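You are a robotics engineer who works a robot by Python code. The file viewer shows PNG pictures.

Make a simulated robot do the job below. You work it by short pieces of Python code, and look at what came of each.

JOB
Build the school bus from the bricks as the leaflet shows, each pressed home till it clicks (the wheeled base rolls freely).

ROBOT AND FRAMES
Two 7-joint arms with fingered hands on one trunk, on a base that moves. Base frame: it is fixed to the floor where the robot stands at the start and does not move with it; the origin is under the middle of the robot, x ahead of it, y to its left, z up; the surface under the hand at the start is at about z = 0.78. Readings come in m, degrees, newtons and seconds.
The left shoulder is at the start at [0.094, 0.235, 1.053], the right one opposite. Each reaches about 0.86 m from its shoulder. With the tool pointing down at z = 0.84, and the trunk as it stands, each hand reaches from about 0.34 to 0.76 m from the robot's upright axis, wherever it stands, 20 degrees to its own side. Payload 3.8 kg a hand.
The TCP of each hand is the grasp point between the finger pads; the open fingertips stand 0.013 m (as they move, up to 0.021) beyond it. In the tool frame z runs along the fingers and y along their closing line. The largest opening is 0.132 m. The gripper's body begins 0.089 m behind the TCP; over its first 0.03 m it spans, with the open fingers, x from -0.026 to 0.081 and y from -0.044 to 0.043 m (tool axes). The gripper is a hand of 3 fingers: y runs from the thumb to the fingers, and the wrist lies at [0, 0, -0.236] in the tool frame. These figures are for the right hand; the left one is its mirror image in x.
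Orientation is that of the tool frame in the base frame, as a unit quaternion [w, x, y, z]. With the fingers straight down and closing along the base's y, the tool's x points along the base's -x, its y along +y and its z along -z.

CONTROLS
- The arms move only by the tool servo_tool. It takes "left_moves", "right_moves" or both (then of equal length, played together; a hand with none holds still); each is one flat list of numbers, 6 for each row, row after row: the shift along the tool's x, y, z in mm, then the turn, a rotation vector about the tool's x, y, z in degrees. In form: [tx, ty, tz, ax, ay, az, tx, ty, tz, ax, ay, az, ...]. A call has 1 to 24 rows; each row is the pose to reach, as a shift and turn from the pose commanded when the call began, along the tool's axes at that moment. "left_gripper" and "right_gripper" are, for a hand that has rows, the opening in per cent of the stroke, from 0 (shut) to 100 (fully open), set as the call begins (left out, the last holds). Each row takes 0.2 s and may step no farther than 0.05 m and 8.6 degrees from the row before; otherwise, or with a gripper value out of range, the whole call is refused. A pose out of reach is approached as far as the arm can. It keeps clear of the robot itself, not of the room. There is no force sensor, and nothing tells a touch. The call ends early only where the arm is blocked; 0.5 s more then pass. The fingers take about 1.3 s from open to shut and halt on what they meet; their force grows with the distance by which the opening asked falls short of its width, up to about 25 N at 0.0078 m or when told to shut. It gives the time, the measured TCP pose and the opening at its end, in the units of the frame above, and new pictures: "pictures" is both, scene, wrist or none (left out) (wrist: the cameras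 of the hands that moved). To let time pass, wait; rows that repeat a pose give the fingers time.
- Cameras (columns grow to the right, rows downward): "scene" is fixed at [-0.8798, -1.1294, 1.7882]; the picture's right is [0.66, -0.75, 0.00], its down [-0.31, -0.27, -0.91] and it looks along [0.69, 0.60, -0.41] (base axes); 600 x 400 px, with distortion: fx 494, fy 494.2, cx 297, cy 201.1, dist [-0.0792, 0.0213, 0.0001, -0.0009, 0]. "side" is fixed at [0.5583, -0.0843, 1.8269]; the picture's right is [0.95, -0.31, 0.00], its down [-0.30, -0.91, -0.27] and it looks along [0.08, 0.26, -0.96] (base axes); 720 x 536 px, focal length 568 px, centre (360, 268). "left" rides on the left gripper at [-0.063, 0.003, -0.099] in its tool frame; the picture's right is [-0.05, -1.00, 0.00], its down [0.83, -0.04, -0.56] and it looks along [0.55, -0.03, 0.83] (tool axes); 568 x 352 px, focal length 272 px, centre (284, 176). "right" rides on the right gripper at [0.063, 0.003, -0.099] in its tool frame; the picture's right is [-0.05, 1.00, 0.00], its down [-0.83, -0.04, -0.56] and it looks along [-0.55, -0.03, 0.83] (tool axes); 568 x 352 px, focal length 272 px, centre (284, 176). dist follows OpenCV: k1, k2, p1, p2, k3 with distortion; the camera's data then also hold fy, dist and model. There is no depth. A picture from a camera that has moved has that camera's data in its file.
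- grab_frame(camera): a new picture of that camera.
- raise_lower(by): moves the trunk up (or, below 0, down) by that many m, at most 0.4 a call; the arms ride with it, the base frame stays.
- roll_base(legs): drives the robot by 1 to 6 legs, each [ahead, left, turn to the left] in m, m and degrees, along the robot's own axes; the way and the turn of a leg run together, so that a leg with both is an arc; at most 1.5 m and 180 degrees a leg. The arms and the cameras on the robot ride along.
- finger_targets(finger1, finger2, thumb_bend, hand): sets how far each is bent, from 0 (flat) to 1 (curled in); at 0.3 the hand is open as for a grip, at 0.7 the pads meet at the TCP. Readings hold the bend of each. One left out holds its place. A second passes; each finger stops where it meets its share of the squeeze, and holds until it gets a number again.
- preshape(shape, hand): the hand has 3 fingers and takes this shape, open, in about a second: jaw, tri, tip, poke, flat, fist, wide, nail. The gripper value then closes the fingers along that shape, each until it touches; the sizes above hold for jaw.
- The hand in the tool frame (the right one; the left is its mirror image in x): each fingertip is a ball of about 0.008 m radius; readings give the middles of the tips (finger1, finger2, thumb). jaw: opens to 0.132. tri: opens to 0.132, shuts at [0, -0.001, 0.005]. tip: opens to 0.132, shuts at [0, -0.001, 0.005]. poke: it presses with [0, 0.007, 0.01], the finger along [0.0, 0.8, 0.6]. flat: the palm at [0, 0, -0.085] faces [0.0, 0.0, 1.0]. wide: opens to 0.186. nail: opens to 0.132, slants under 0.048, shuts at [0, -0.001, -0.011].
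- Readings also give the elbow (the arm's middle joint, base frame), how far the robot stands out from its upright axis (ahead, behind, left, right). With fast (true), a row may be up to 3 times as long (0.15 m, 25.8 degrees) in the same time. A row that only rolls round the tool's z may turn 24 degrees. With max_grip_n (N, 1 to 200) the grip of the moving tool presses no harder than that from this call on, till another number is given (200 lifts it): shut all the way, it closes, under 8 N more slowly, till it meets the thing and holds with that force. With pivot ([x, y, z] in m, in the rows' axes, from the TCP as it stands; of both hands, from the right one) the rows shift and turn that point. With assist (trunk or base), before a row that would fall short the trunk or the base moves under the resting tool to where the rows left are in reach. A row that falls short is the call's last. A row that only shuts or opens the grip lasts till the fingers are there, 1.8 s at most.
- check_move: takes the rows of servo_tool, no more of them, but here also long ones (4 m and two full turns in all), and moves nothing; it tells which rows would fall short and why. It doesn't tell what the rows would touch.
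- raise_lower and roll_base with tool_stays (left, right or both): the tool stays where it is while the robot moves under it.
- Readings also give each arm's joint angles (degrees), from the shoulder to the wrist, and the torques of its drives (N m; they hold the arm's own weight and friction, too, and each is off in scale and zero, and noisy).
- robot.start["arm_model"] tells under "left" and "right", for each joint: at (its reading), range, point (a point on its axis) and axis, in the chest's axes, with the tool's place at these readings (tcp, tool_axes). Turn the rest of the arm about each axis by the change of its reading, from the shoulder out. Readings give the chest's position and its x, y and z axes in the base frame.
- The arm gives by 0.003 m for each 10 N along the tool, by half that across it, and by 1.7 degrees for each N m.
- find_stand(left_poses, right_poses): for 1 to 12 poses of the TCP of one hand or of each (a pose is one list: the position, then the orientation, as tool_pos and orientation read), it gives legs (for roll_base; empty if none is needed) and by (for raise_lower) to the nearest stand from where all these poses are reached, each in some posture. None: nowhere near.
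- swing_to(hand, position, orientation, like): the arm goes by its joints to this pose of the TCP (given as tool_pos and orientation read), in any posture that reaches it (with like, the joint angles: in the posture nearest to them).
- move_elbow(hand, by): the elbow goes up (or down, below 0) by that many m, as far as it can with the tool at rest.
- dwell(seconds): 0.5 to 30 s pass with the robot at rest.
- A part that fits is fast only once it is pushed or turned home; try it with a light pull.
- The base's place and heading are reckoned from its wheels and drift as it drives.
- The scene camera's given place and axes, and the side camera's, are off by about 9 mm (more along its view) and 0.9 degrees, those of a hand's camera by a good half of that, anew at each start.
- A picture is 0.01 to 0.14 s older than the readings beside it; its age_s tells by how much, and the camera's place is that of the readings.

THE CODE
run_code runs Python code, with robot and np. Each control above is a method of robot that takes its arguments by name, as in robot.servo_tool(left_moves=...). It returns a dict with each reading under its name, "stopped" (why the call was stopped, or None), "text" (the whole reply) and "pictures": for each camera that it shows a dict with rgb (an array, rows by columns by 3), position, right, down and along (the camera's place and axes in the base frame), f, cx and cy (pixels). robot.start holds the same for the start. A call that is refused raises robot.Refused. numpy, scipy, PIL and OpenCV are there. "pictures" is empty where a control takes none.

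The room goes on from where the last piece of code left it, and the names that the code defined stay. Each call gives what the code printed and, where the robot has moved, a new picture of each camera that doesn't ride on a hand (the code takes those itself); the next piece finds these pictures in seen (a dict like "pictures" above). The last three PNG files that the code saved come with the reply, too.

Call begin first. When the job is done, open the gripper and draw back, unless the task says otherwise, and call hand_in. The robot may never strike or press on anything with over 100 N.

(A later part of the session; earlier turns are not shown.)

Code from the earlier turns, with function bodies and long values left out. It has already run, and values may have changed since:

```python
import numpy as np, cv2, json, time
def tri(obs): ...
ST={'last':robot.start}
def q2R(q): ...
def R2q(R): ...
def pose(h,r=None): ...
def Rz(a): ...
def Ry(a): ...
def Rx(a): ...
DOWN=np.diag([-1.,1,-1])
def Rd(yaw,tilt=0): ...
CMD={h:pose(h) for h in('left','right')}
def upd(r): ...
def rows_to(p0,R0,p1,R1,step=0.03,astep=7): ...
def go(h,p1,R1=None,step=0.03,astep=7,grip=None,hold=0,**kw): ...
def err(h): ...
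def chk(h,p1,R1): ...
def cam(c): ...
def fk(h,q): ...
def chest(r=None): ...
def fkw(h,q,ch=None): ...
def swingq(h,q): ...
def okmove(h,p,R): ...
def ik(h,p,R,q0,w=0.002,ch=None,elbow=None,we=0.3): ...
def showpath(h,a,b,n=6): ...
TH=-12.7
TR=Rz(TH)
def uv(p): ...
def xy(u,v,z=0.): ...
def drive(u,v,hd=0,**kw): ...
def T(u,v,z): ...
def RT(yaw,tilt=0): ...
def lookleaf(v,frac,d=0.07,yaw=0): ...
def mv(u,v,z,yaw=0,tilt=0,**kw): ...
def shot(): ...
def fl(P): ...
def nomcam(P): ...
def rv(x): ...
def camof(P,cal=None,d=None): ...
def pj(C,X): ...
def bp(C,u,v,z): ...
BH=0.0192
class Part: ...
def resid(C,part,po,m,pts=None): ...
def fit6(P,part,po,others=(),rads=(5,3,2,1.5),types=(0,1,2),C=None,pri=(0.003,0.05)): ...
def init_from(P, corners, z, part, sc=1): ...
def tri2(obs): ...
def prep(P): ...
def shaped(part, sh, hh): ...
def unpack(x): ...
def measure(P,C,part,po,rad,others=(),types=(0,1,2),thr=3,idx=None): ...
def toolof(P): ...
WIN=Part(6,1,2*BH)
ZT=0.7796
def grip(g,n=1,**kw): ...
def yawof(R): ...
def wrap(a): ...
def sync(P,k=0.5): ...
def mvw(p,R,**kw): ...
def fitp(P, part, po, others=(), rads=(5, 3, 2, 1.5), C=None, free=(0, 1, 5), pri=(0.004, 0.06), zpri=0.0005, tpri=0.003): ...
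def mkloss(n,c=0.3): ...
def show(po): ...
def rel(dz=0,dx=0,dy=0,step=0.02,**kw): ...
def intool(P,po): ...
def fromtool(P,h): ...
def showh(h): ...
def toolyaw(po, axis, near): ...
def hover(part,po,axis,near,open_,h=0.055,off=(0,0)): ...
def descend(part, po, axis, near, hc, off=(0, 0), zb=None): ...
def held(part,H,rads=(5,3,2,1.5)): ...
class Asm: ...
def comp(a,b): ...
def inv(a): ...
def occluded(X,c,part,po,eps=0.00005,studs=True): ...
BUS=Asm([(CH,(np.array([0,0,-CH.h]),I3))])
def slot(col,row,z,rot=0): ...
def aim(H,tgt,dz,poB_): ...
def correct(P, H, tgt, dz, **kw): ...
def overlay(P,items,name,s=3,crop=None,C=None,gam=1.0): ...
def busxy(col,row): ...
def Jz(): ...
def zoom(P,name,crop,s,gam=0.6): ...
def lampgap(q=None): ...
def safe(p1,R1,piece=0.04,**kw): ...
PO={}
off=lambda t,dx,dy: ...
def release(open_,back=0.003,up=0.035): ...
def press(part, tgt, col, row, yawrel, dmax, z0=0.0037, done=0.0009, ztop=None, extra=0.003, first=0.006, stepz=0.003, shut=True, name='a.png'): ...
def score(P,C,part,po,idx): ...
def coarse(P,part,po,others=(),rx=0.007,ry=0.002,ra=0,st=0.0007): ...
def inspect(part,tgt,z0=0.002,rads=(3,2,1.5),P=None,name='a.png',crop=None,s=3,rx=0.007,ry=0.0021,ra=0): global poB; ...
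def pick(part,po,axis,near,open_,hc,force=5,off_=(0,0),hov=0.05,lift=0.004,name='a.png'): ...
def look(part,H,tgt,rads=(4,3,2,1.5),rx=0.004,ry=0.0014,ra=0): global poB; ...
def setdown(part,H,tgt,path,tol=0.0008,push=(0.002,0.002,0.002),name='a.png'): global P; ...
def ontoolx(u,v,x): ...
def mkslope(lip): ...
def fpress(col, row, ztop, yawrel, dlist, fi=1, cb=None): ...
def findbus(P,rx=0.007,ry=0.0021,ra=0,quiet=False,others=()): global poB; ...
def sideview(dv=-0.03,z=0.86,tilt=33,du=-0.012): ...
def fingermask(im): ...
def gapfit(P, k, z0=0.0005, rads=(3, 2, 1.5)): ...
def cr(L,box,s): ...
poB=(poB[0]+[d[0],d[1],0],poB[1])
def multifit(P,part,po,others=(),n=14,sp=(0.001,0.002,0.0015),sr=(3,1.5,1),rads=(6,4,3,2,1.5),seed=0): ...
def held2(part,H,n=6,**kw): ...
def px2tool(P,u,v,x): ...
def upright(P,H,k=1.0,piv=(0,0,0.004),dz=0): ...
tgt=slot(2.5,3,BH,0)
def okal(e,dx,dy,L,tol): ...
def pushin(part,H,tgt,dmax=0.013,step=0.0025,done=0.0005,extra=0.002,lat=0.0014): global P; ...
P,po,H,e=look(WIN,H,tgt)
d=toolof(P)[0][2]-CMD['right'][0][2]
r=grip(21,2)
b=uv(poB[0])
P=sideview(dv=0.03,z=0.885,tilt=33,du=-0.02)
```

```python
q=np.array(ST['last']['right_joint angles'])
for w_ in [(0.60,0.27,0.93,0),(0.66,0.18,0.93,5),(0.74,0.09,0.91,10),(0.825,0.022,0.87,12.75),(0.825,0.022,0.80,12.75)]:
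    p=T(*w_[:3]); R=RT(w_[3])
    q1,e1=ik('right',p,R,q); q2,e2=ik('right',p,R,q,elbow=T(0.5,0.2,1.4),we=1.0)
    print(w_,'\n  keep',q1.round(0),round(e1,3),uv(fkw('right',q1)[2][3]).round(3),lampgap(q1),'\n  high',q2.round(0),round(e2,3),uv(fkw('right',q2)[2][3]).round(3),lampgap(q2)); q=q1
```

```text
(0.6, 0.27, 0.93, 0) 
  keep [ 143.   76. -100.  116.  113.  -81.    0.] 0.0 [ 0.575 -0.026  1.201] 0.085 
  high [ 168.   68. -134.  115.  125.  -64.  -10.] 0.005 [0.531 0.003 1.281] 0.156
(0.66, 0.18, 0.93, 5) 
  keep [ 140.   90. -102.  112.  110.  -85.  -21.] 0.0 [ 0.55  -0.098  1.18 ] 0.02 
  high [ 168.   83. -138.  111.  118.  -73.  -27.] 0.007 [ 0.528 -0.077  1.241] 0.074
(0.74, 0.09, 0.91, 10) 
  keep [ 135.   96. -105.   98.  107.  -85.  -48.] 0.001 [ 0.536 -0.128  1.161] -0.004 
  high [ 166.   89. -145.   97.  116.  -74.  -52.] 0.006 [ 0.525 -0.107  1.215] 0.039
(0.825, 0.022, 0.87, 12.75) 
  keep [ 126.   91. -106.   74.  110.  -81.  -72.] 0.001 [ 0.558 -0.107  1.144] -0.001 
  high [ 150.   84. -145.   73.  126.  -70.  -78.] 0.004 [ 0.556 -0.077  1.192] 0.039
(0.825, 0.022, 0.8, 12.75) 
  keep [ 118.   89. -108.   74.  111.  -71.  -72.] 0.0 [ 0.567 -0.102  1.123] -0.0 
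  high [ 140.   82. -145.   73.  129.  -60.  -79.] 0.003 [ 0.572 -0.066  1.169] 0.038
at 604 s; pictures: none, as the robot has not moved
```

```python
c_,C_=chest(); bx,by,bh=ST['last']['robot x, y, heading']; print(uv(c_),uv([bx,by,0]),bh-TH,ST['last']['stands out'],C_.round(3))
def chest_at(u,v,hd,dz=0):
    Rr=Rz(TH+hd-bh); return (xy(u,v,0)+Rr@(c_-[bx,by,0])+[0,0,dz],Rr@C_)
def gapq(q,ch):
    pts=fkw('right',q,ch)[2]@TR; d=1
    for c,rr in(((0.61,-0.227,1.125),0.075),((0.63,-0.227,1.2),0.045)):
        for a,b in((pts[1],pts[3]),(pts[3],pts[5])):
            for t in np.linspace(0,1,25): d=min(d,np.linalg.norm(a+(b-a)*t-c)-rr-0.058)
    return round(d,3)
for st_ in [(0.1135,0.236,0,0),(0.1135,0.236,8,0),(0.1135,0.236,15,0),(0.1135,0.236,27,0),(0.1135,0.236,8,0.08),(0.1135,0.236,15,0.08),(0.1135,0.236,27,0.08)]:
    ch=chest_at(*st_); out=[]
    for w_ in [(0.66,0.18,0.93,5),(0.74,0.09,0.91,10),(0.825,0.022,0.87,12.75),(0.825,0.022,0.80,12.75)]:
        q2,e2=ik('right',T(*w_[:3]),RT(w_[3]),[140,60,-110,80,115,-80,-30],ch=ch,elbow=T(0.5,0.2,1.4),we=1.0)
        out.append((gapq(q2,ch),round(e2,2)))
    print(st_,[(float(a),float(b)) for a,b in out],q2.round(0))
```

```text
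[0.153  0.2558 1.0523] [0.1121 0.2332 0.    ] 26.0 [0.499, 0.28, 0.369, 0.423] [[ 0.853 -0.228  0.47 ]
 [ 0.2    0.974  0.11 ]
 [-0.482  0.     0.876]]
(0.1135, 0.236, 0, 0) [(0.212, 0.0), (0.132, 0.0), (0.096, 0.02), (0.1, 0.02)] [ 123.   32. -128.   24.  141.  -78.  -93.]
(0.1135, 0.236, 8, 0) [(0.189, 0.0), (0.114, 0.0), (0.081, 0.0), (0.078, 0.01)] [ 133.   47. -145.   49.  151.  -65.  -90.]
(0.1135, 0.236, 15, 0) [(0.154, 0.01), (0.092, 0.0), (0.067, 0.0), (0.062, 0.0)] [ 136.   60. -145.   61.  143.  -61.  -86.]
(0.1135, 0.236, 27, 0) [(0.064, 0.01), (0.032, 0.01), (0.035, 0.0), (0.036, 0.0)] [ 141.   84. -145.   75.  127.  -60.  -78.]
(0.1135, 0.236, 8, 0.08) [(0.208, 0.0), (0.131, 0.0), (0.091, 0.0), (0.087, 0.01)] [ 124.   43. -145.   45.  153.  -59.  -92.]
(0.1135, 0.236, 15, 0.08) [(0.181, 0.0), (0.115, 0.0), (0.085, 0.0), (0.08, 0.0)] [ 126.   56. -145.   58.  147.  -53.  -88.]
(0.1135, 0.236, 27, 0.08) [(0.114, 0.01), (0.067, 0.01), (0.067, 0.0), (0.07, 0.0)] [ 128.   78. -145.   72.  134.  -49.  -82.]
at 604 s; pictures: none, as the robot has not moved
```

```python
mv(0.545,0.40,0.94,0,0,grip=28)
r=drive(0.1135,0.236,8); print(uv(r['right_tool_pos']),uv(r['right_elbow']),lampgap())
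r=upd(robot.move_elbow(hand='right',by=0.06)); print(uv(r['right_elbow']),lampgap(),r['right_joint angles'])
safe(T(0.66,0.14,0.93),RT(5)); safe(T(0.75,0.07,0.91),RT(10)); safe(T(0.825,0.022,0.87),RT(12.75),hold=1)
P=shot(); po=coarse(P,WIN,PO['win2'],(),0.008,0.008,3); po,q=fitp(P,WIN,po); print(show(po),q); overlay(P,[(WIN,po)],'a.png',2,gam=0.7)
```

```text
base [0.1618, 0.2096, -4.4] [0.1118 0.24   0.    ] [0.509, 0.28, 0.371, 0.384]
[0.5763 0.2641 0.9414] [ 0.5168 -0.0253  1.2186] 0.107
[0.4783 0.0027 1.2825] 0.175 [161.8, 47.6, -119.7, 103.0, 131.8, -65.4, 1.5]
at [0.6603 0.1382 0.9288] elbow [ 0.4951 -0.103   1.216 ] gap 0.057 [146.9, 66.9, -110.4, 98.5, 117.7, -77.5, -33.8]
elbow up [ 0.4778 -0.0808  1.2573] 0.104
elbow up [ 0.4901 -0.0782  1.2446] 0.088
at [0.749  0.0665 0.9097] elbow [ 0.5044 -0.0883  1.2114] gap 0.059 [147.0, 63.0, -125.7, 77.5, 125.9, -73.8, -62.6]
elbow up [ 0.4925 -0.0514  1.2465] 0.099
elbow up [ 0.5224 -0.046   1.2024] 0.074
at [0.8252 0.0186 0.87  ] elbow [ 0.5379 -0.0471  1.1627] gap 0.061 [135.6, 53.0, -132.0, 48.9, 137.4, -74.9, -85.8]
uvz [823.5  22.6 778.8] yaw 12.62 tilt [-0.21  0.44] (0.22, 341)
at 621 s; pictures: scene, side, a.png
```

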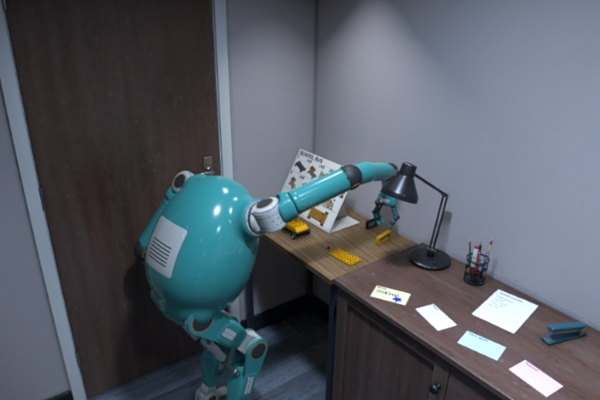

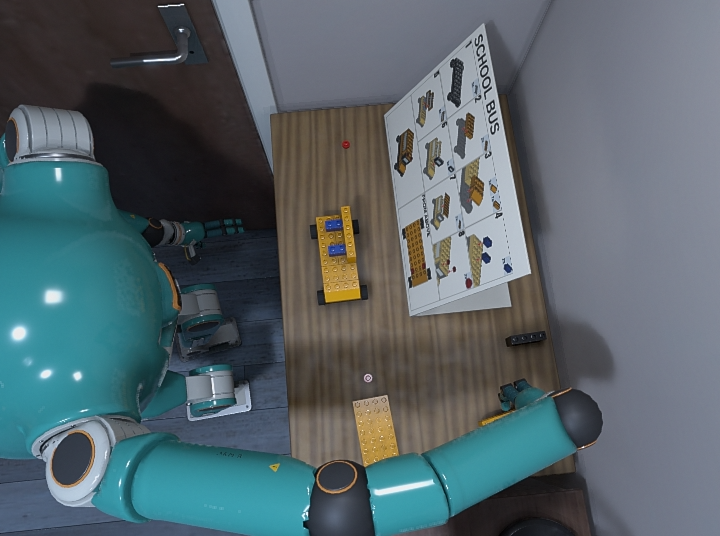

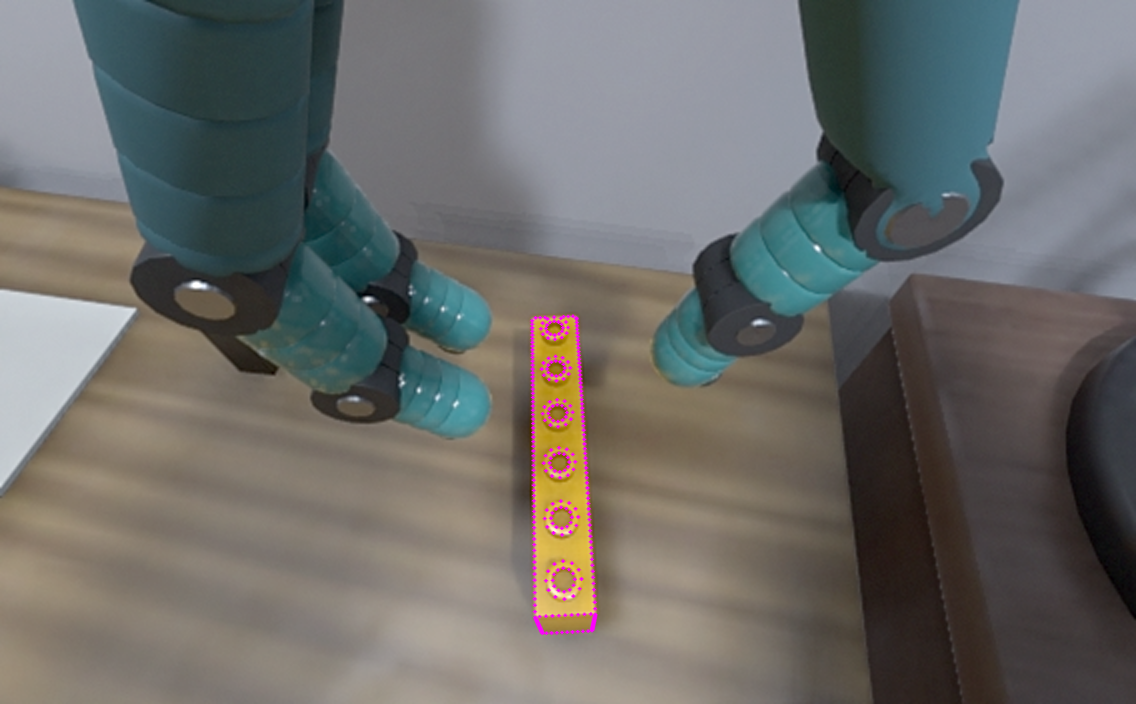

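```python
def mkH(z,y=-0.0008,a=5.3):
    zz=np.array([0,np.sin(np.radians(a)),-np.cos(np.radians(a))]); xx=np.array([-1.,0,0])
    return (np.array([0,y,z]),np.stack([xx,np.cross(zz,xx),zz],1))
HW=mkH(0.0212)
flat=lambda po:(np.r_[po[0][:2],ZT],Rz(yawof(po[1])))
PO['win2']=po
p,R=comp(flat(po),inv(HW)); print(uv(p))
safe(p+[0,0,0.04],R,hold=2); P=shot(); sync(P,0.7); po,q=fitp(P,WIN,po); print(show(po),q)
p,R=comp(flat(po),inv(HW)); safe(p+[0,0,0.015],R); r=go('right',p,R,step=0.008,hold=2); P,po,H=held(WIN,intool(P,po)) if False else (shot(),po,None)
po,q=fitp(P,WIN,po); H=intool(P,po); print(showh(H),q,lampgap())
overlay(P,[(WIN,po)],'a.png',2,gam=0.7)
```

```text
[0.8238 0.0215 0.8008]
elbow up [ 0.539  -0.0384  1.1674] 0.068
at [0.8253 0.0198 0.8419] elbow [ 0.5426 -0.0546  1.1436] gap 0.047 [133.5, 54.7, -131.7, 48.9, 142.0, -72.5, -89.3]
uvz [824.6  23.  779.7] yaw 12.66 tilt [-0.16 -0.  ] (0.23, 423)
elbow up [ 0.5431 -0.0365  1.159 ] 0.064
at [0.8246 0.0197 0.8163] elbow [ 0.5469 -0.0434  1.1399] gap 0.057 [132.2, 51.6, -139.1, 47.8, 150.2, -68.7, -92.8]
in tool [-1.24  0.26 20.02] up [0.25 5.31] xaxis [-1.      0.0011 -0.0043] (0.25, 420) 0.053
at 625 s; pictures: scene, side, a.png
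```

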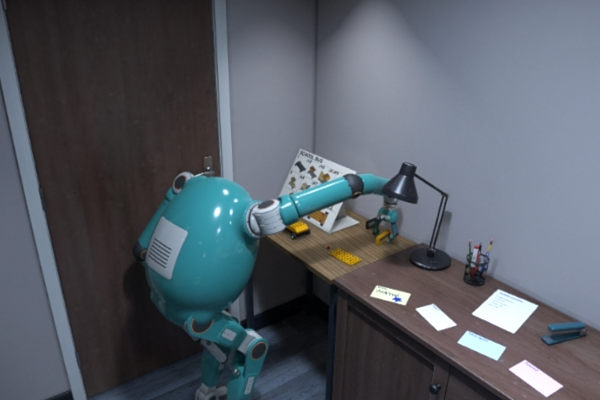

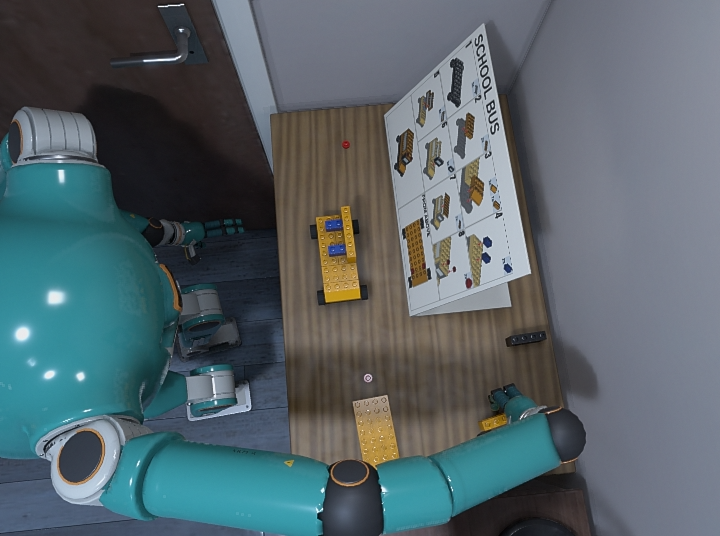

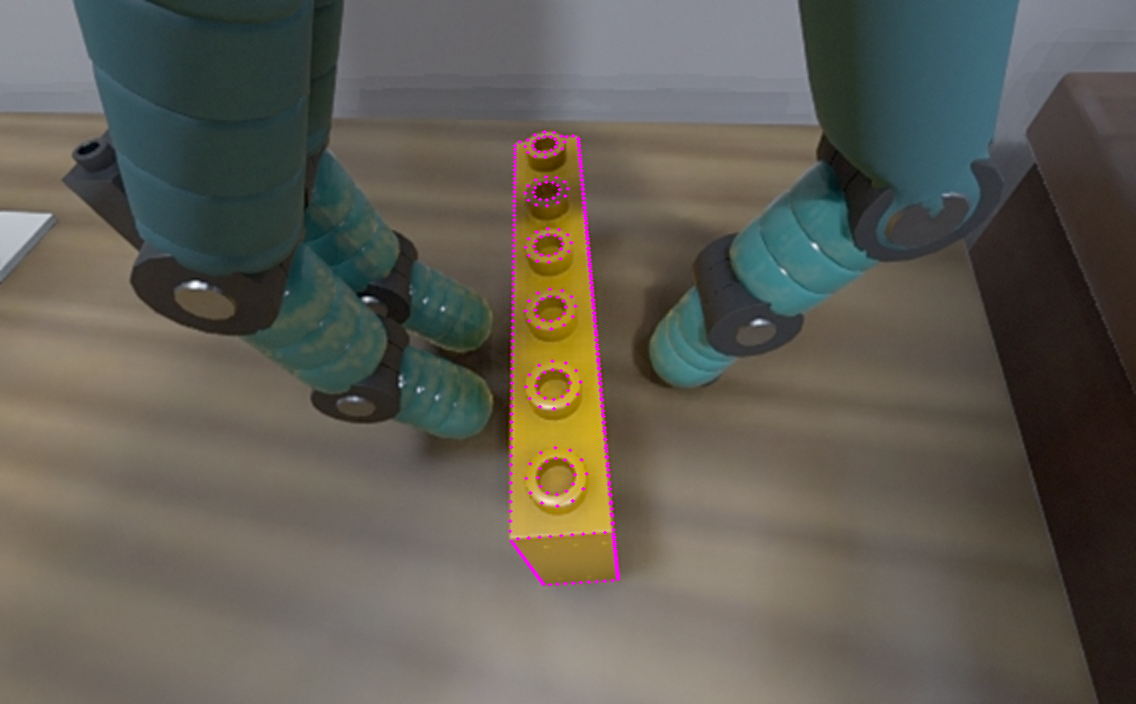

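```python
d=H[0]-HW[0]; p,R=CMD['right']; go('right',p+R@(d*0.8),R,hold=2); P=shot(); po,q=fitp(P,WIN,po); H=intool(P,po); print(showh(H),q)
r=grip(0,2,max_grip_n=3); P,po,H=held2(WIN,H)
rel(-0.003,step=0.0015,hold=1); r=grip(0,1,max_grip_n=6); P,po,H=held2(WIN,H)
rel(0.006,step=0.002); rel(0.01,step=0.004,hold=2); P,po,H=held2(WIN,H); print(lampgap())
overlay(P,[(WIN,po)],'a.png',2,gam=0.7)
```

```text
in tool [-0.05 -0.97 20.62] up [0.25 5.56] xaxis [-1.     -0.0015 -0.0044] (0.21, 420)
w 0.0 in tool [-0.04  1.05 20.62] up [0.26 5.74] xaxis [-0.9994  0.0336 -0.0011] (0.2, 370, np.float64(39.2)) z -0.8 give -2.6 [10.1  6.  11.   4.8 -6.2  3.6]
w 0.0 in tool [ 0.03  1.13 20.29] up [0.11 5.83] xaxis [-0.9994  0.0356  0.0018] (0.2, 367, np.float64(39.5)) z -0.3 give 0.6 [ 9.1  5.6  9.   5.5 -4.9  5.3]
w 0.0 in tool [-0.03  1.15 20.56] up [0.2  5.35] xaxis [-0.9996  0.0275 -0.001 ] (0.24, 316, np.float64(36.9)) z 13.8 give -1.1 [ 9.1  5.6  9.   5.5 -4.9  5.3]
0.039
at 633 s; pictures: scene, side, a.png
```

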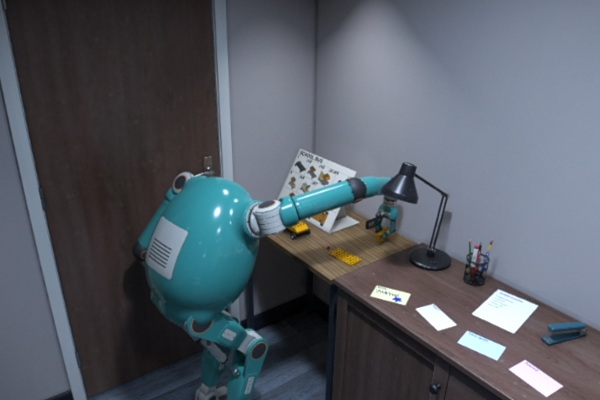

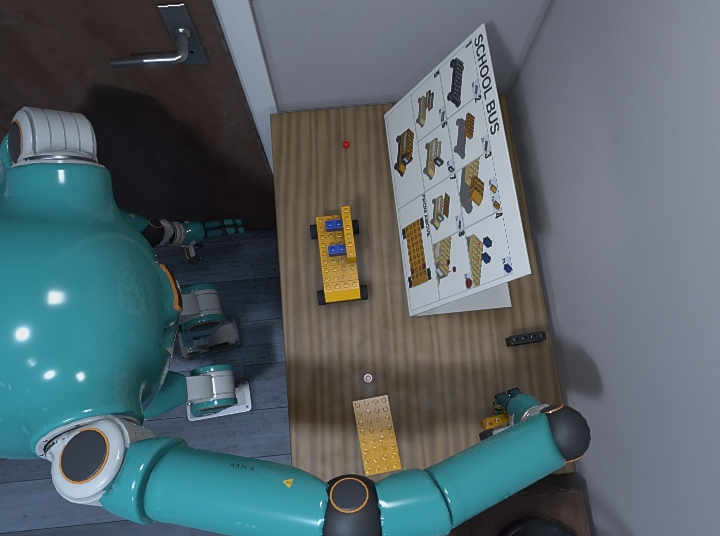

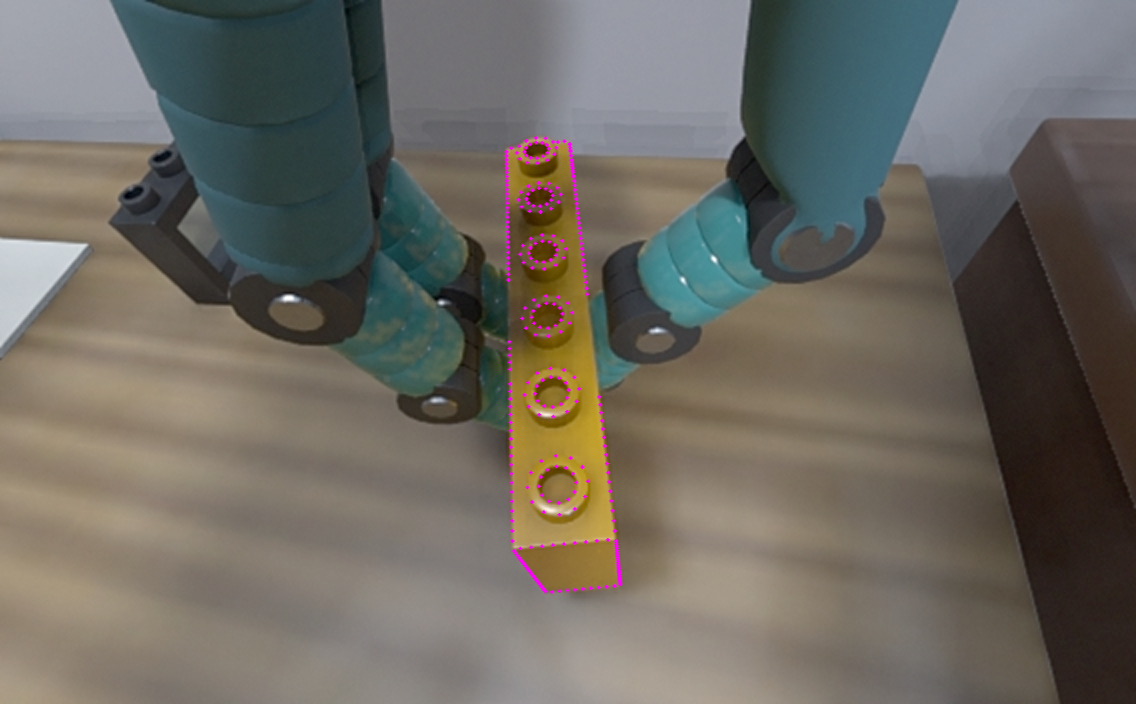

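```python
p,R=CMD['right']; safe(p+[0,0,0.04],R); safe(T(0.76,0.06,0.90),R); safe(T(0.66,0.14,0.93),R); 
tgt=slot(2.5,0,BH,180); p,R2=aim(H,off(tgt,0,-0.002),0.075,poB); print(uv(p),wrap(yawof(R2@DOWN.T)-TH))
safe(T(0.56,0.26,0.93),Rz(30)@R); r=safe(p,R2,hold=2)
P,po,H=held2(WIN,H); sync(P,0.7); findbus(P,0.012,0.008,3,others=[(WIN,po)]); P,po,H,e=look(WIN,H,tgt)
overlay(P,[(WIN,po),(BUS,poB)],'a.png',3,gam=0.7)
```

```text
elbow up [ 0.5459 -0.0343  1.1429] 0.067
at [0.8248 0.0214 0.8546] elbow [ 0.5408 -0.0385  1.1583] gap 0.062 [136.4, 51.6, -141.2, 47.1, 151.6, -72.5, -92.9]
elbow up [ 0.5408 -0.039   1.1621] 0.065
elbow up [ 0.5266 -0.0508  1.1896] 0.065
elbow up [ 0.5107 -0.0541  1.2134] 0.073
at [0.7582 0.0588 0.8991] elbow [ 0.5023 -0.0725  1.2285] gap 0.069 [151.5, 59.4, -141.2, 73.5, 142.9, -66.8, -77.9]
elbow up [ 0.4791 -0.0644  1.264 ] 0.104
at [0.66   0.1398 0.9282] elbow [ 0.4698 -0.0882  1.2616] gap 0.104 [160.8, 63.1, -133.0, 98.1, 133.4, -64.1, -53.3]
[0.5301 0.3631 0.9261] 90.05827295791346
at [0.5601 0.259  0.9306] elbow [ 0.5018 -0.0352  1.2418] gap 0.116 [151.5, 54.3, -107.3, 106.9, 125.4, -68.9, -53.3]
at [0.5291 0.3614 0.9257] elbow [0.5227 0.0721 1.2155] gap 0.191 [145.6, 35.0, -96.2, 91.4, 124.4, -77.6, -92.3]
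w 0.0 in tool [ 0.28  1.56 20.84] up [0.25 3.33] xaxis [-1.      0.0053 -0.0041] (0.21, 304, np.float64(37.1)) z 125.2 give -0.7 [ 8.9  5.7  8.7  4.9 -5.3  4.8]
bus uvz [553.3 333.3 811.2] yaw -88.00 tilt [0.01 0.02] (0.28, 1023)
err mm [ 2.65 -1.68 74.33] rot [-2.15 -0.14 -1.77] (0.21, 303) (0.28, 1030) | bus uvz [553.2 333.3 811.3] yaw -88.00 tilt [0.   0.01] | hand [ 0.3  1.6 20.9] dz -0.2
at 651 s; pictures: scene, side, a.png
```

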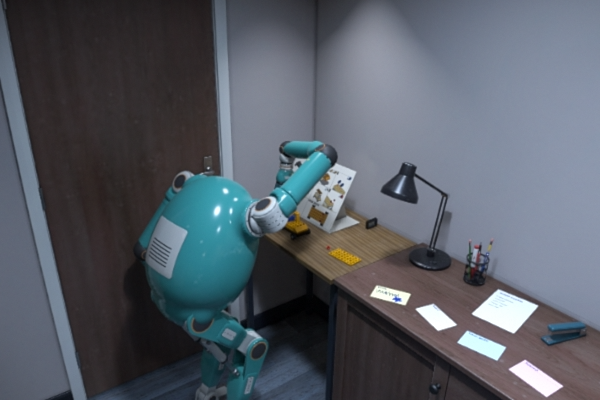

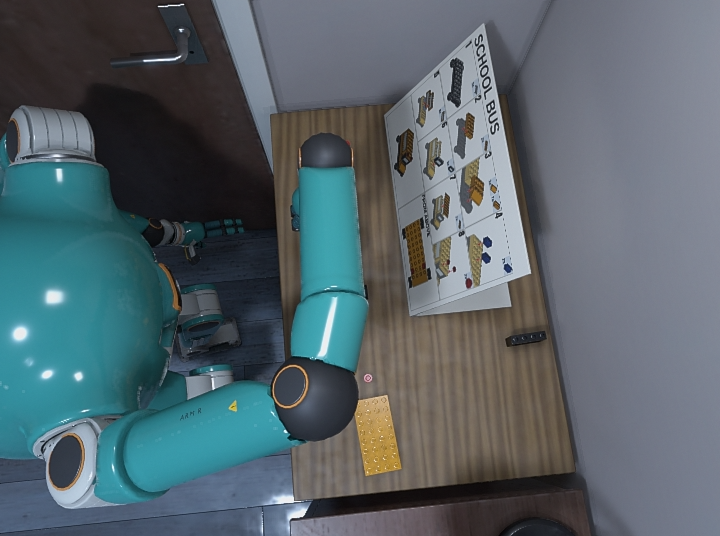

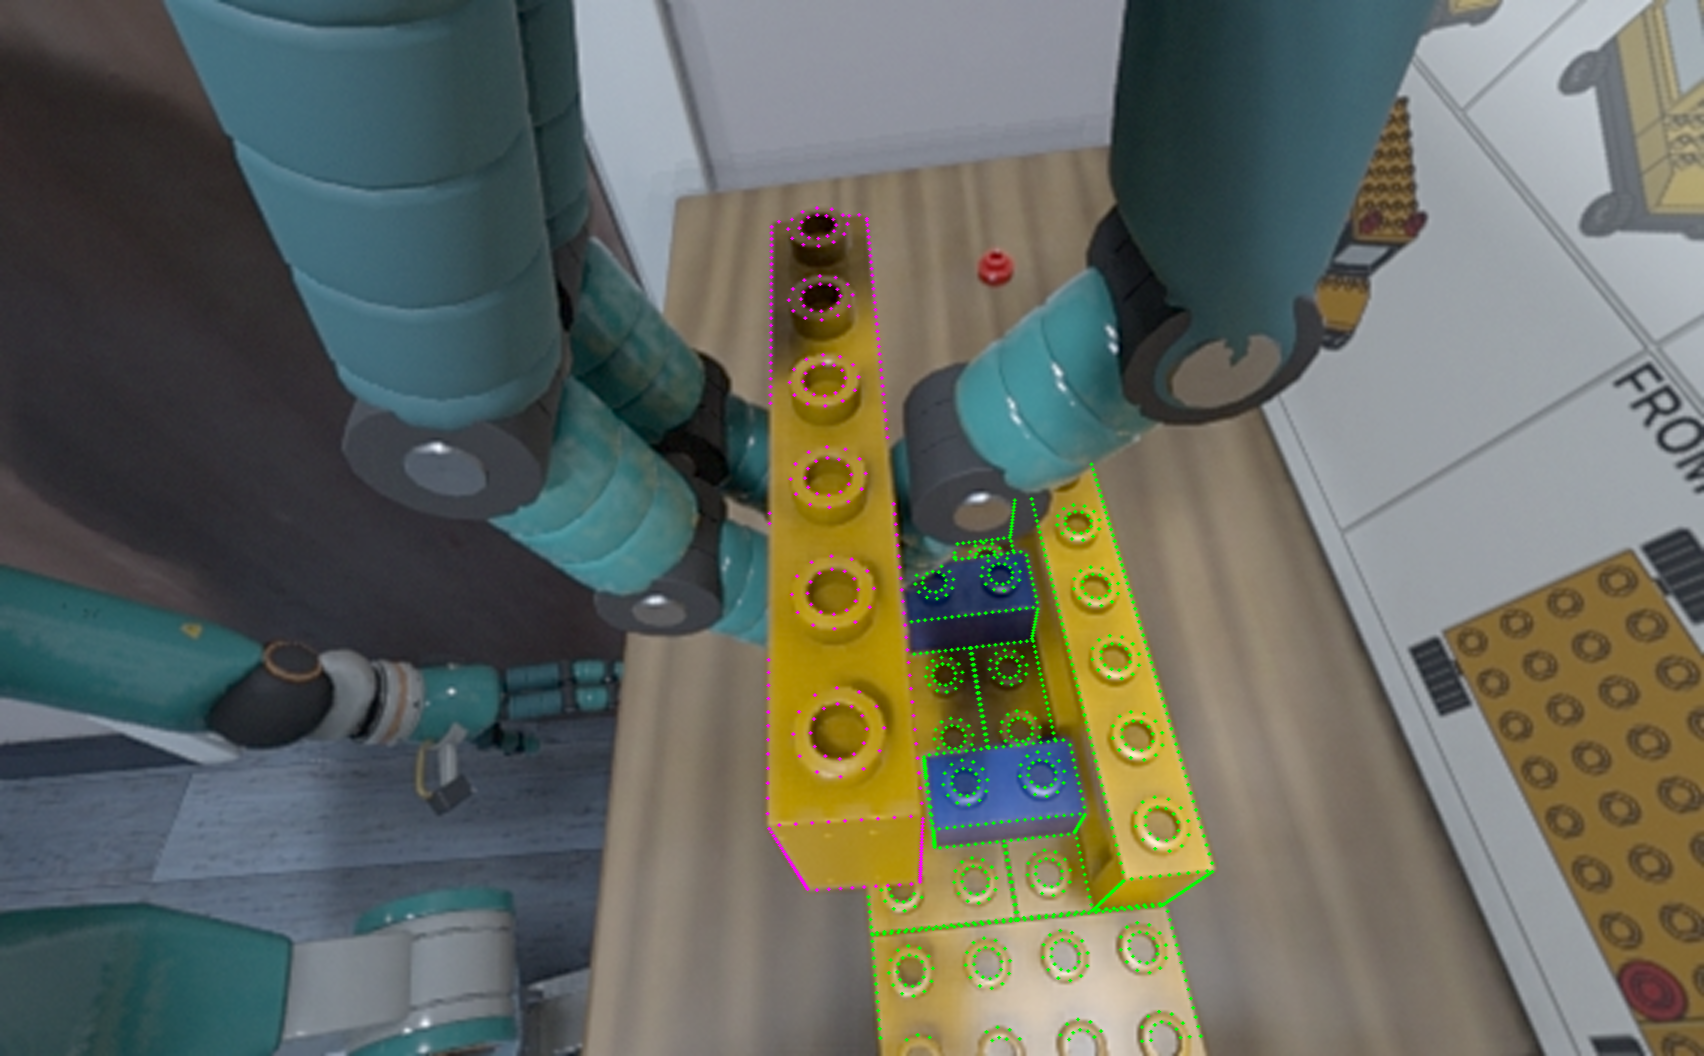

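```python
for dz,dy in ((0.045,-0.002),(0.027,-0.002),(0.015,-0.0015),(0.008,-0.0008)):
    correct(P,H,off(tgt,0,dy),dz); P,po,H,e=look(WIN,H,tgt)
for k in range(5):
    correct(P,H,off(tgt,0,-0.0001),0.0058); P,po,H,e=look(WIN,H,tgt)
    if okal(e,0,-0.0001,0.04,0.0007): break
if okal(e,0,-0.0001,0.04,0.0009):
    for d in (0.002,0.0015):
        rel(-d,hold=1); P,po,H,e=look(WIN,H,tgt)
overlay(P,[(WIN,po),(BUS,poB)],'a.png',3,gam=0.7)
```

```text
err mm [-1.24 -1.49 45.34] rot [-0.08  0.59 -0.13] (0.22, 301) (0.26, 868) | bus uvz [553.7 334.3 811.5] yaw -87.95 tilt [0.   0.01] | hand [ 0.1  1.7 21. ] dz 0.5
err mm [ 0.37 -3.17 27.16] rot [ 0.04 -0.4  -0.16] (0.2, 300) (0.29, 854) | bus uvz [554. 334. 812.] yaw -87.94 tilt [0.   0.01] | hand [ 0.1  1.6 20.9] dz 1.1
err mm [-0.75 -1.11 13.94] rot [-0.4   0.29  0.2 ] (0.2, 300) (0.32, 740) | bus uvz [553.6 334.  812. ] yaw -88.00 tilt [-0.    0.02] | hand [ 0.1  1.7 21. ] dz 0.1
err mm [-0.52 -0.99  8.49] rot [-0.24  0.11  0.29] (0.2, 302) (0.31, 719) | bus uvz [554.  334.5 811.2] yaw -88.15 tilt [0.01 0.02] | hand [ 0.   1.8 21. ] dz -0.3
err mm [0.4  0.27 5.92] rot [-0.39 -0.22 -0.04] (0.22, 300) (0.29, 697) | bus uvz [553.7 333.5 811.6] yaw -88.03 tilt [-0.    0.03] | hand [-0.  2. 21.] dz 0.2
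err mm [0.53 0.28 4.02] rot [-0.3  -0.23  0.11] (0.18, 298) (0.29, 689) | bus uvz [553.8 333.6 810.8] yaw -88.08 tilt [0.   0.02] | hand [ 0.1  2.  20.9] dz -0.6
err mm [-0.08 -0.18  3.53] rot [-0.82  0.08 -0.  ] (0.22, 298) (0.28, 697) | bus uvz [553.1 333.1 812.5] yaw -88.15 tilt [0.01 0.03] | hand [-0.1  2.1 20.9] dz 2.2
at 657 s; pictures: scene, side, a.png
```

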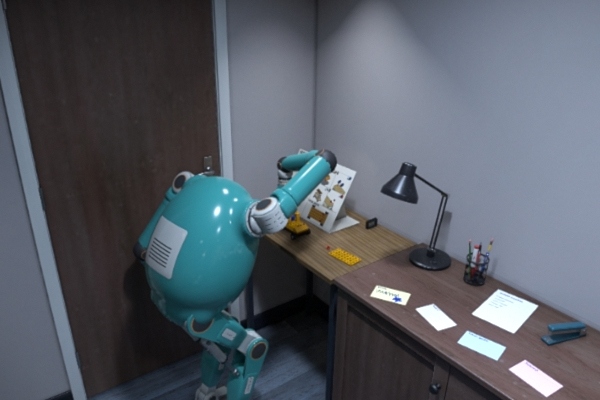

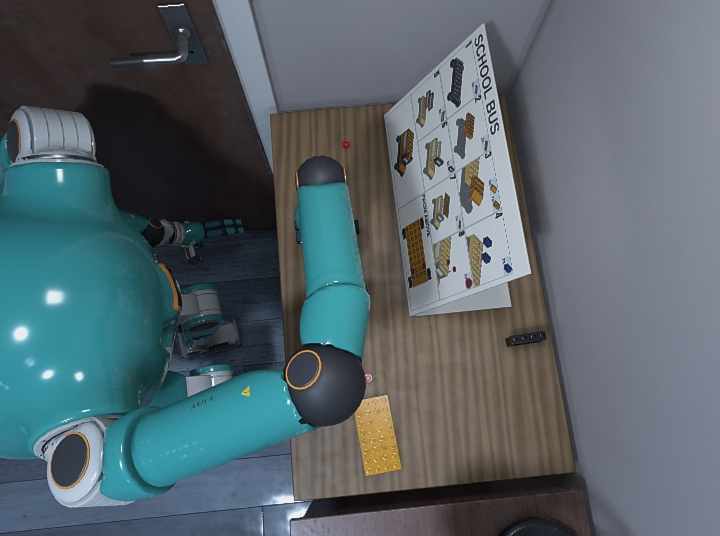

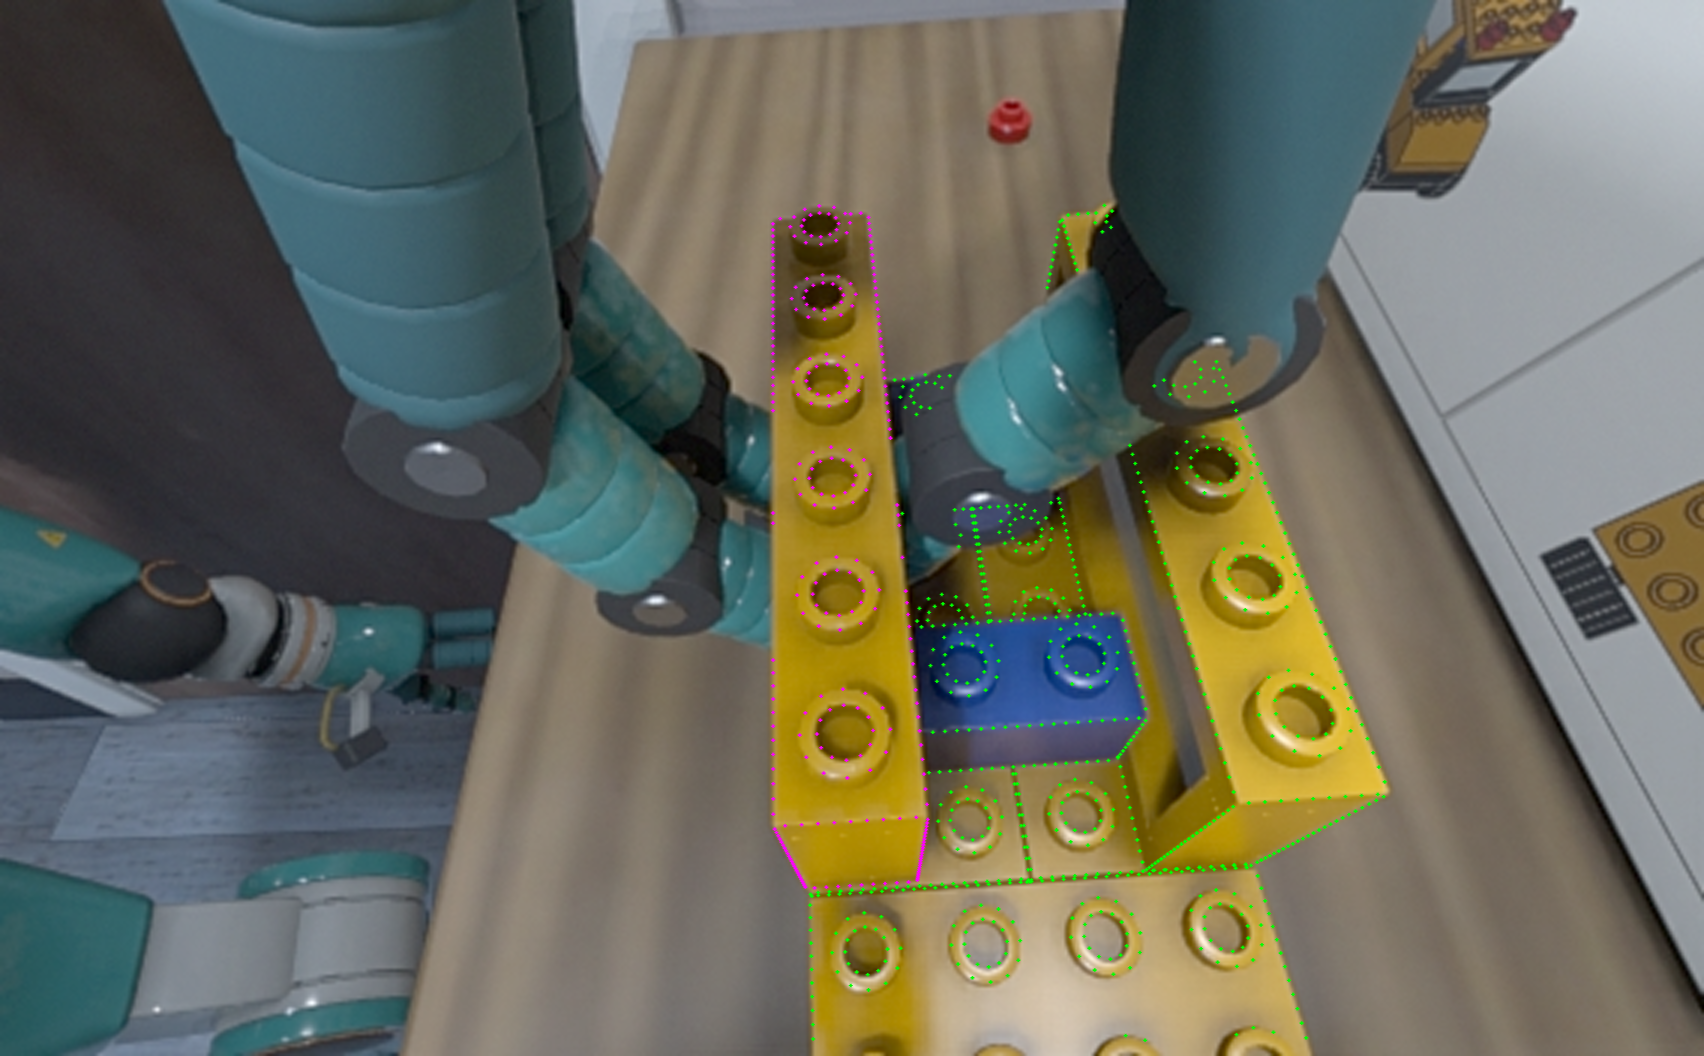

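```python
rel(-0.001,hold=1); grip(0,1,max_grip_n=10); P,po,H,e=look(WIN,H,tgt)
P,po,H,e,d=pushin(WIN,H,tgt,0.012)
```

```text
err mm [-0.04 -0.21  3.42] rot [-0.61  0.09  0.06] (0.18, 299) (0.28, 691) | bus uvz [553.3 333.2 812.4] yaw -88.03 tilt [0.   0.02] | hand [-0.1  2.1 20.5] dz 2.5
err mm [0.11 0.01 3.3 ] rot [ 0.28 -0.03  0.  ] (0.25, 298) (0.3, 696) | bus uvz [554.1 332.8 811.9] yaw -88.04 tilt [-0.    0.02] | hand [ 0.1  1.8 20. ] dz 3.9
err mm [-0.   -0.1   2.95] rot [0.42 0.07 0.12] (0.17, 292) (0.3, 699) | bus uvz [553.1 333.9 811. ] yaw -88.10 tilt [0.   0.03] | hand [ 0.1  1.9 19.9] dz 5.0
err mm [0.07 0.04 2.74] rot [0.68 0.02 0.02] (0.21, 295) (0.32, 703) | bus uvz [553.1 333.8 811. ] yaw -88.09 tilt [0.   0.03] | hand [ 0.1  1.8 19.6] dz 7.1
err mm [0.14 0.06 0.94] rot [ 0.8   0.28 -0.05] (0.2, 296) (0.31, 687) | bus uvz [552.6 334.3 812.2] yaw -88.10 tilt [0.   0.03] | hand [ 0.1  1.8 19.5] dz 8.9
err mm [-0.1  -0.11 -0.1 ] rot [0.26 0.06 0.02] (0.17, 291) (0.32, 697) | bus uvz [553.9 335.5 811.9] yaw -87.98 tilt [-0.01  0.02] | hand [-0.   2.1 19.6] dz 10.1
err mm [-0.07 -0.12 -0.12] rot [0.09 0.05 0.05] (0.18, 289) (0.31, 696) | bus uvz [553.9 335.4 811.9] yaw -87.99 tilt [-0.01  0.02] | hand [ 0.   2.1 19.5] dz 12.0
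at 663 s; pictures: scene, side, a.png
```

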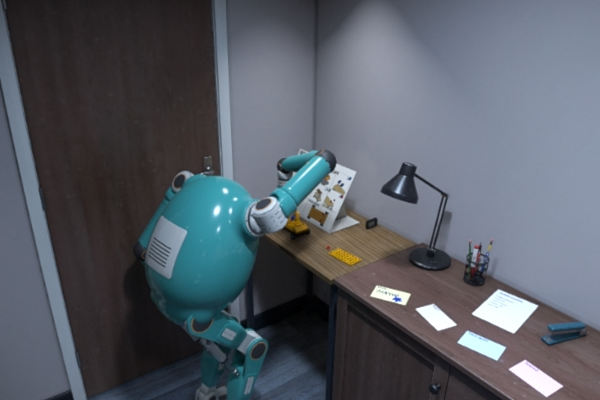

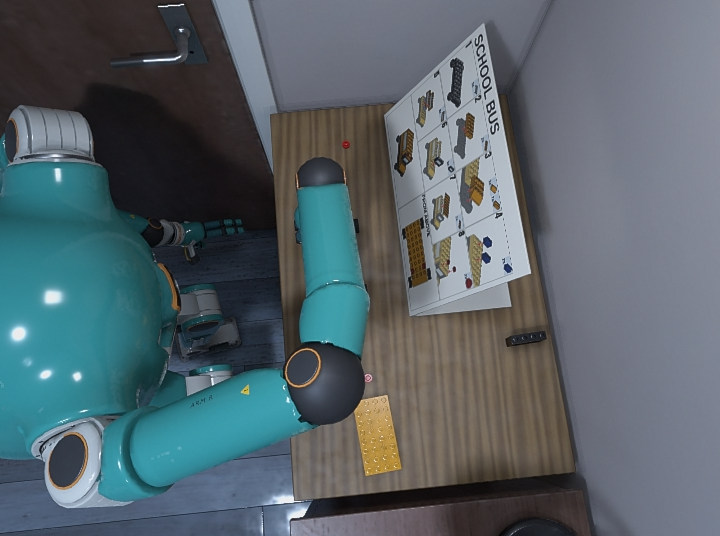

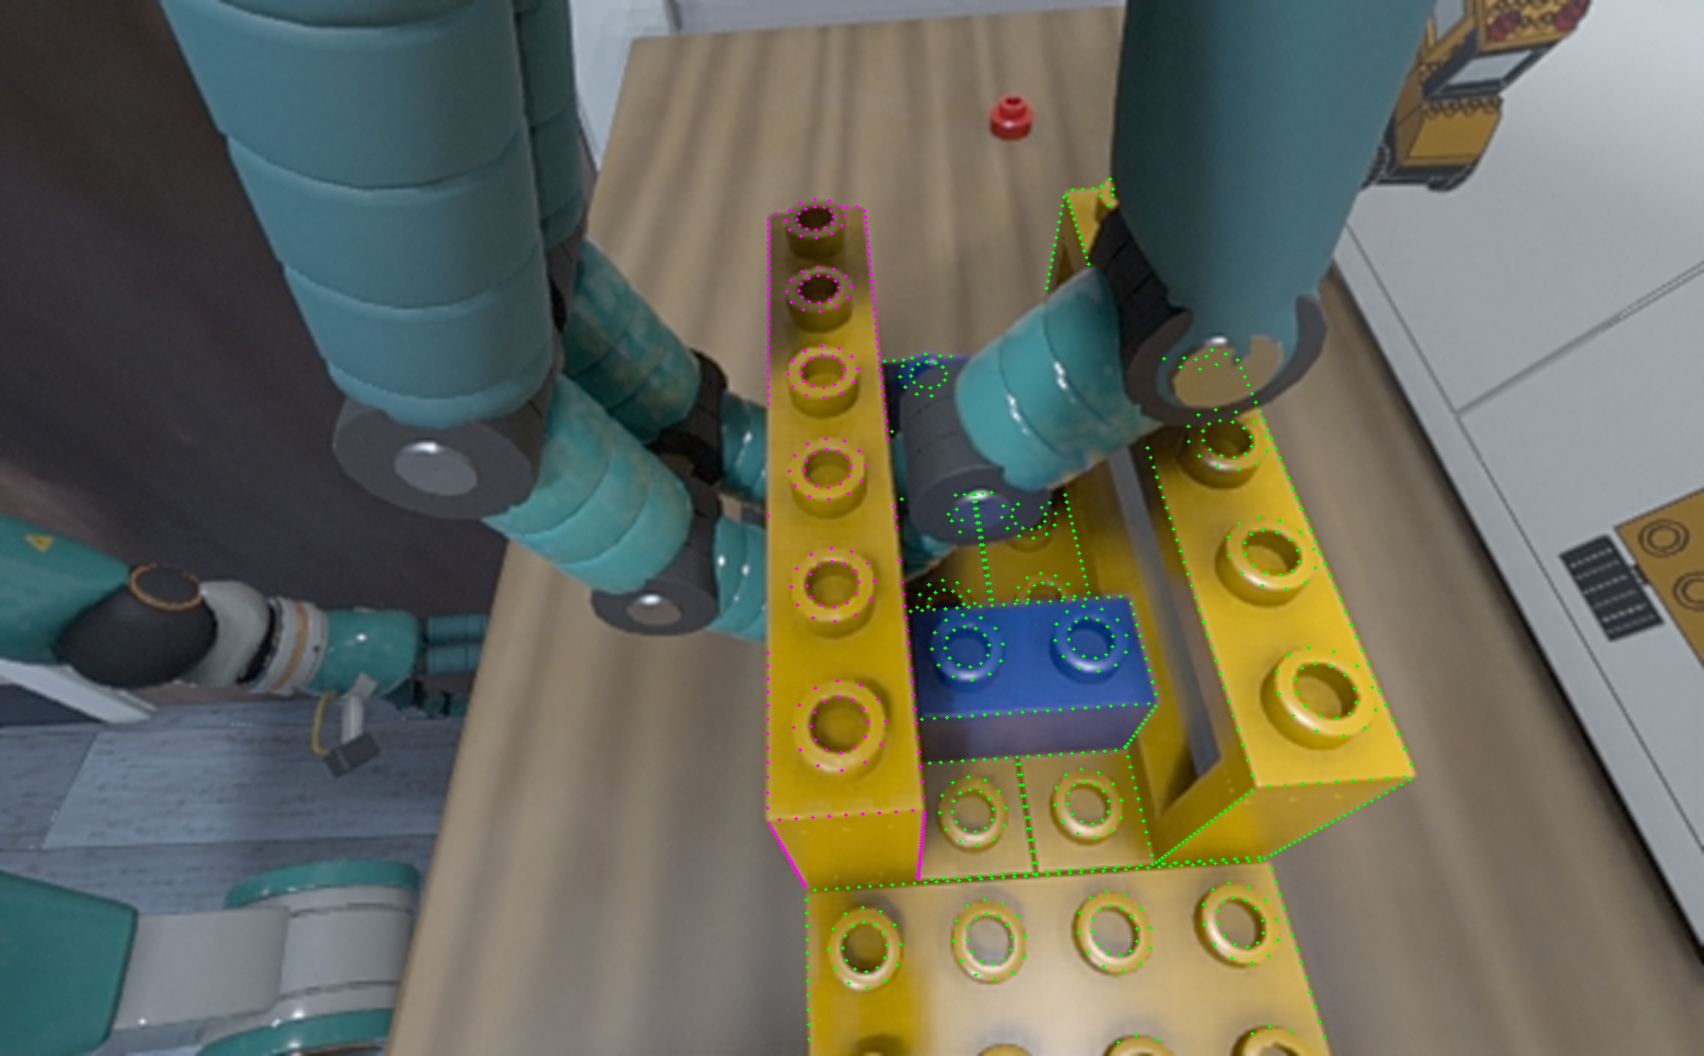

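```python
rel(d-0.0005,step=0.003,hold=1); r=grip(0,2,max_grip_n=1.5)
p,R=CMD['right']; yv=R[:,1].copy(); yv[2]=0
r=go('right',p+yv*0.002+[0,0,0.008],R,step=0.002,hold=1); P,po,H,e=look(WIN,(H[0]+[0,-0.002,0.007],H[1]),tgt,rads=(6,4,3,2,1.5)); print(r['right_fingertips'])
r=grip(9,2,max_grip_n=3); print(r['right_fingertips']); rel(0.003,step=0.003); r=grip(13,2); rel(0.003,step=0.003); r=grip(17,2); print(r['right_fingertips'])
P=shot(); zoom(P,'b.png',None,2,0.7)
rel(0.035,step=0.006,hold=2)
P,po,e=inspect(WIN,tgt,0.0002)
```

```text
err mm [ 1.27 -2.47  4.17] rot [-2.89  1.25  2.18] (0.24, 299) (0.63, 545) | bus uvz [553.6 334.7 812.2] yaw -87.59 tilt [ 0.01 -0.01] | hand [-0.4  2.7 21.8] dz -0.7
[[0.0116, 0.0109, 0.0054], [-0.0119, 0.0111, 0.005], [0.0006, -0.0065, 0.0047]]
[[0.0123, 0.0144, 0.0052], [-0.0123, 0.0151, 0.0062], [0.0006, -0.015, 0.0037]]
[[0.0119, 0.0196, 0.0063], [-0.0117, 0.0202, 0.0049], [-0.0003, -0.0214, 0.0033]]
seat mm [0.28 0.   0.36] rot [ 0.31 -0.29 -0.12] (0.21, 339) (0.28, 818) | bus uvz [552.1 334.5 812.3] yaw -87.13 tilt [-0.    0.01] dz 2.1
at 673 s; pictures: scene, side, b.png, a.png
```

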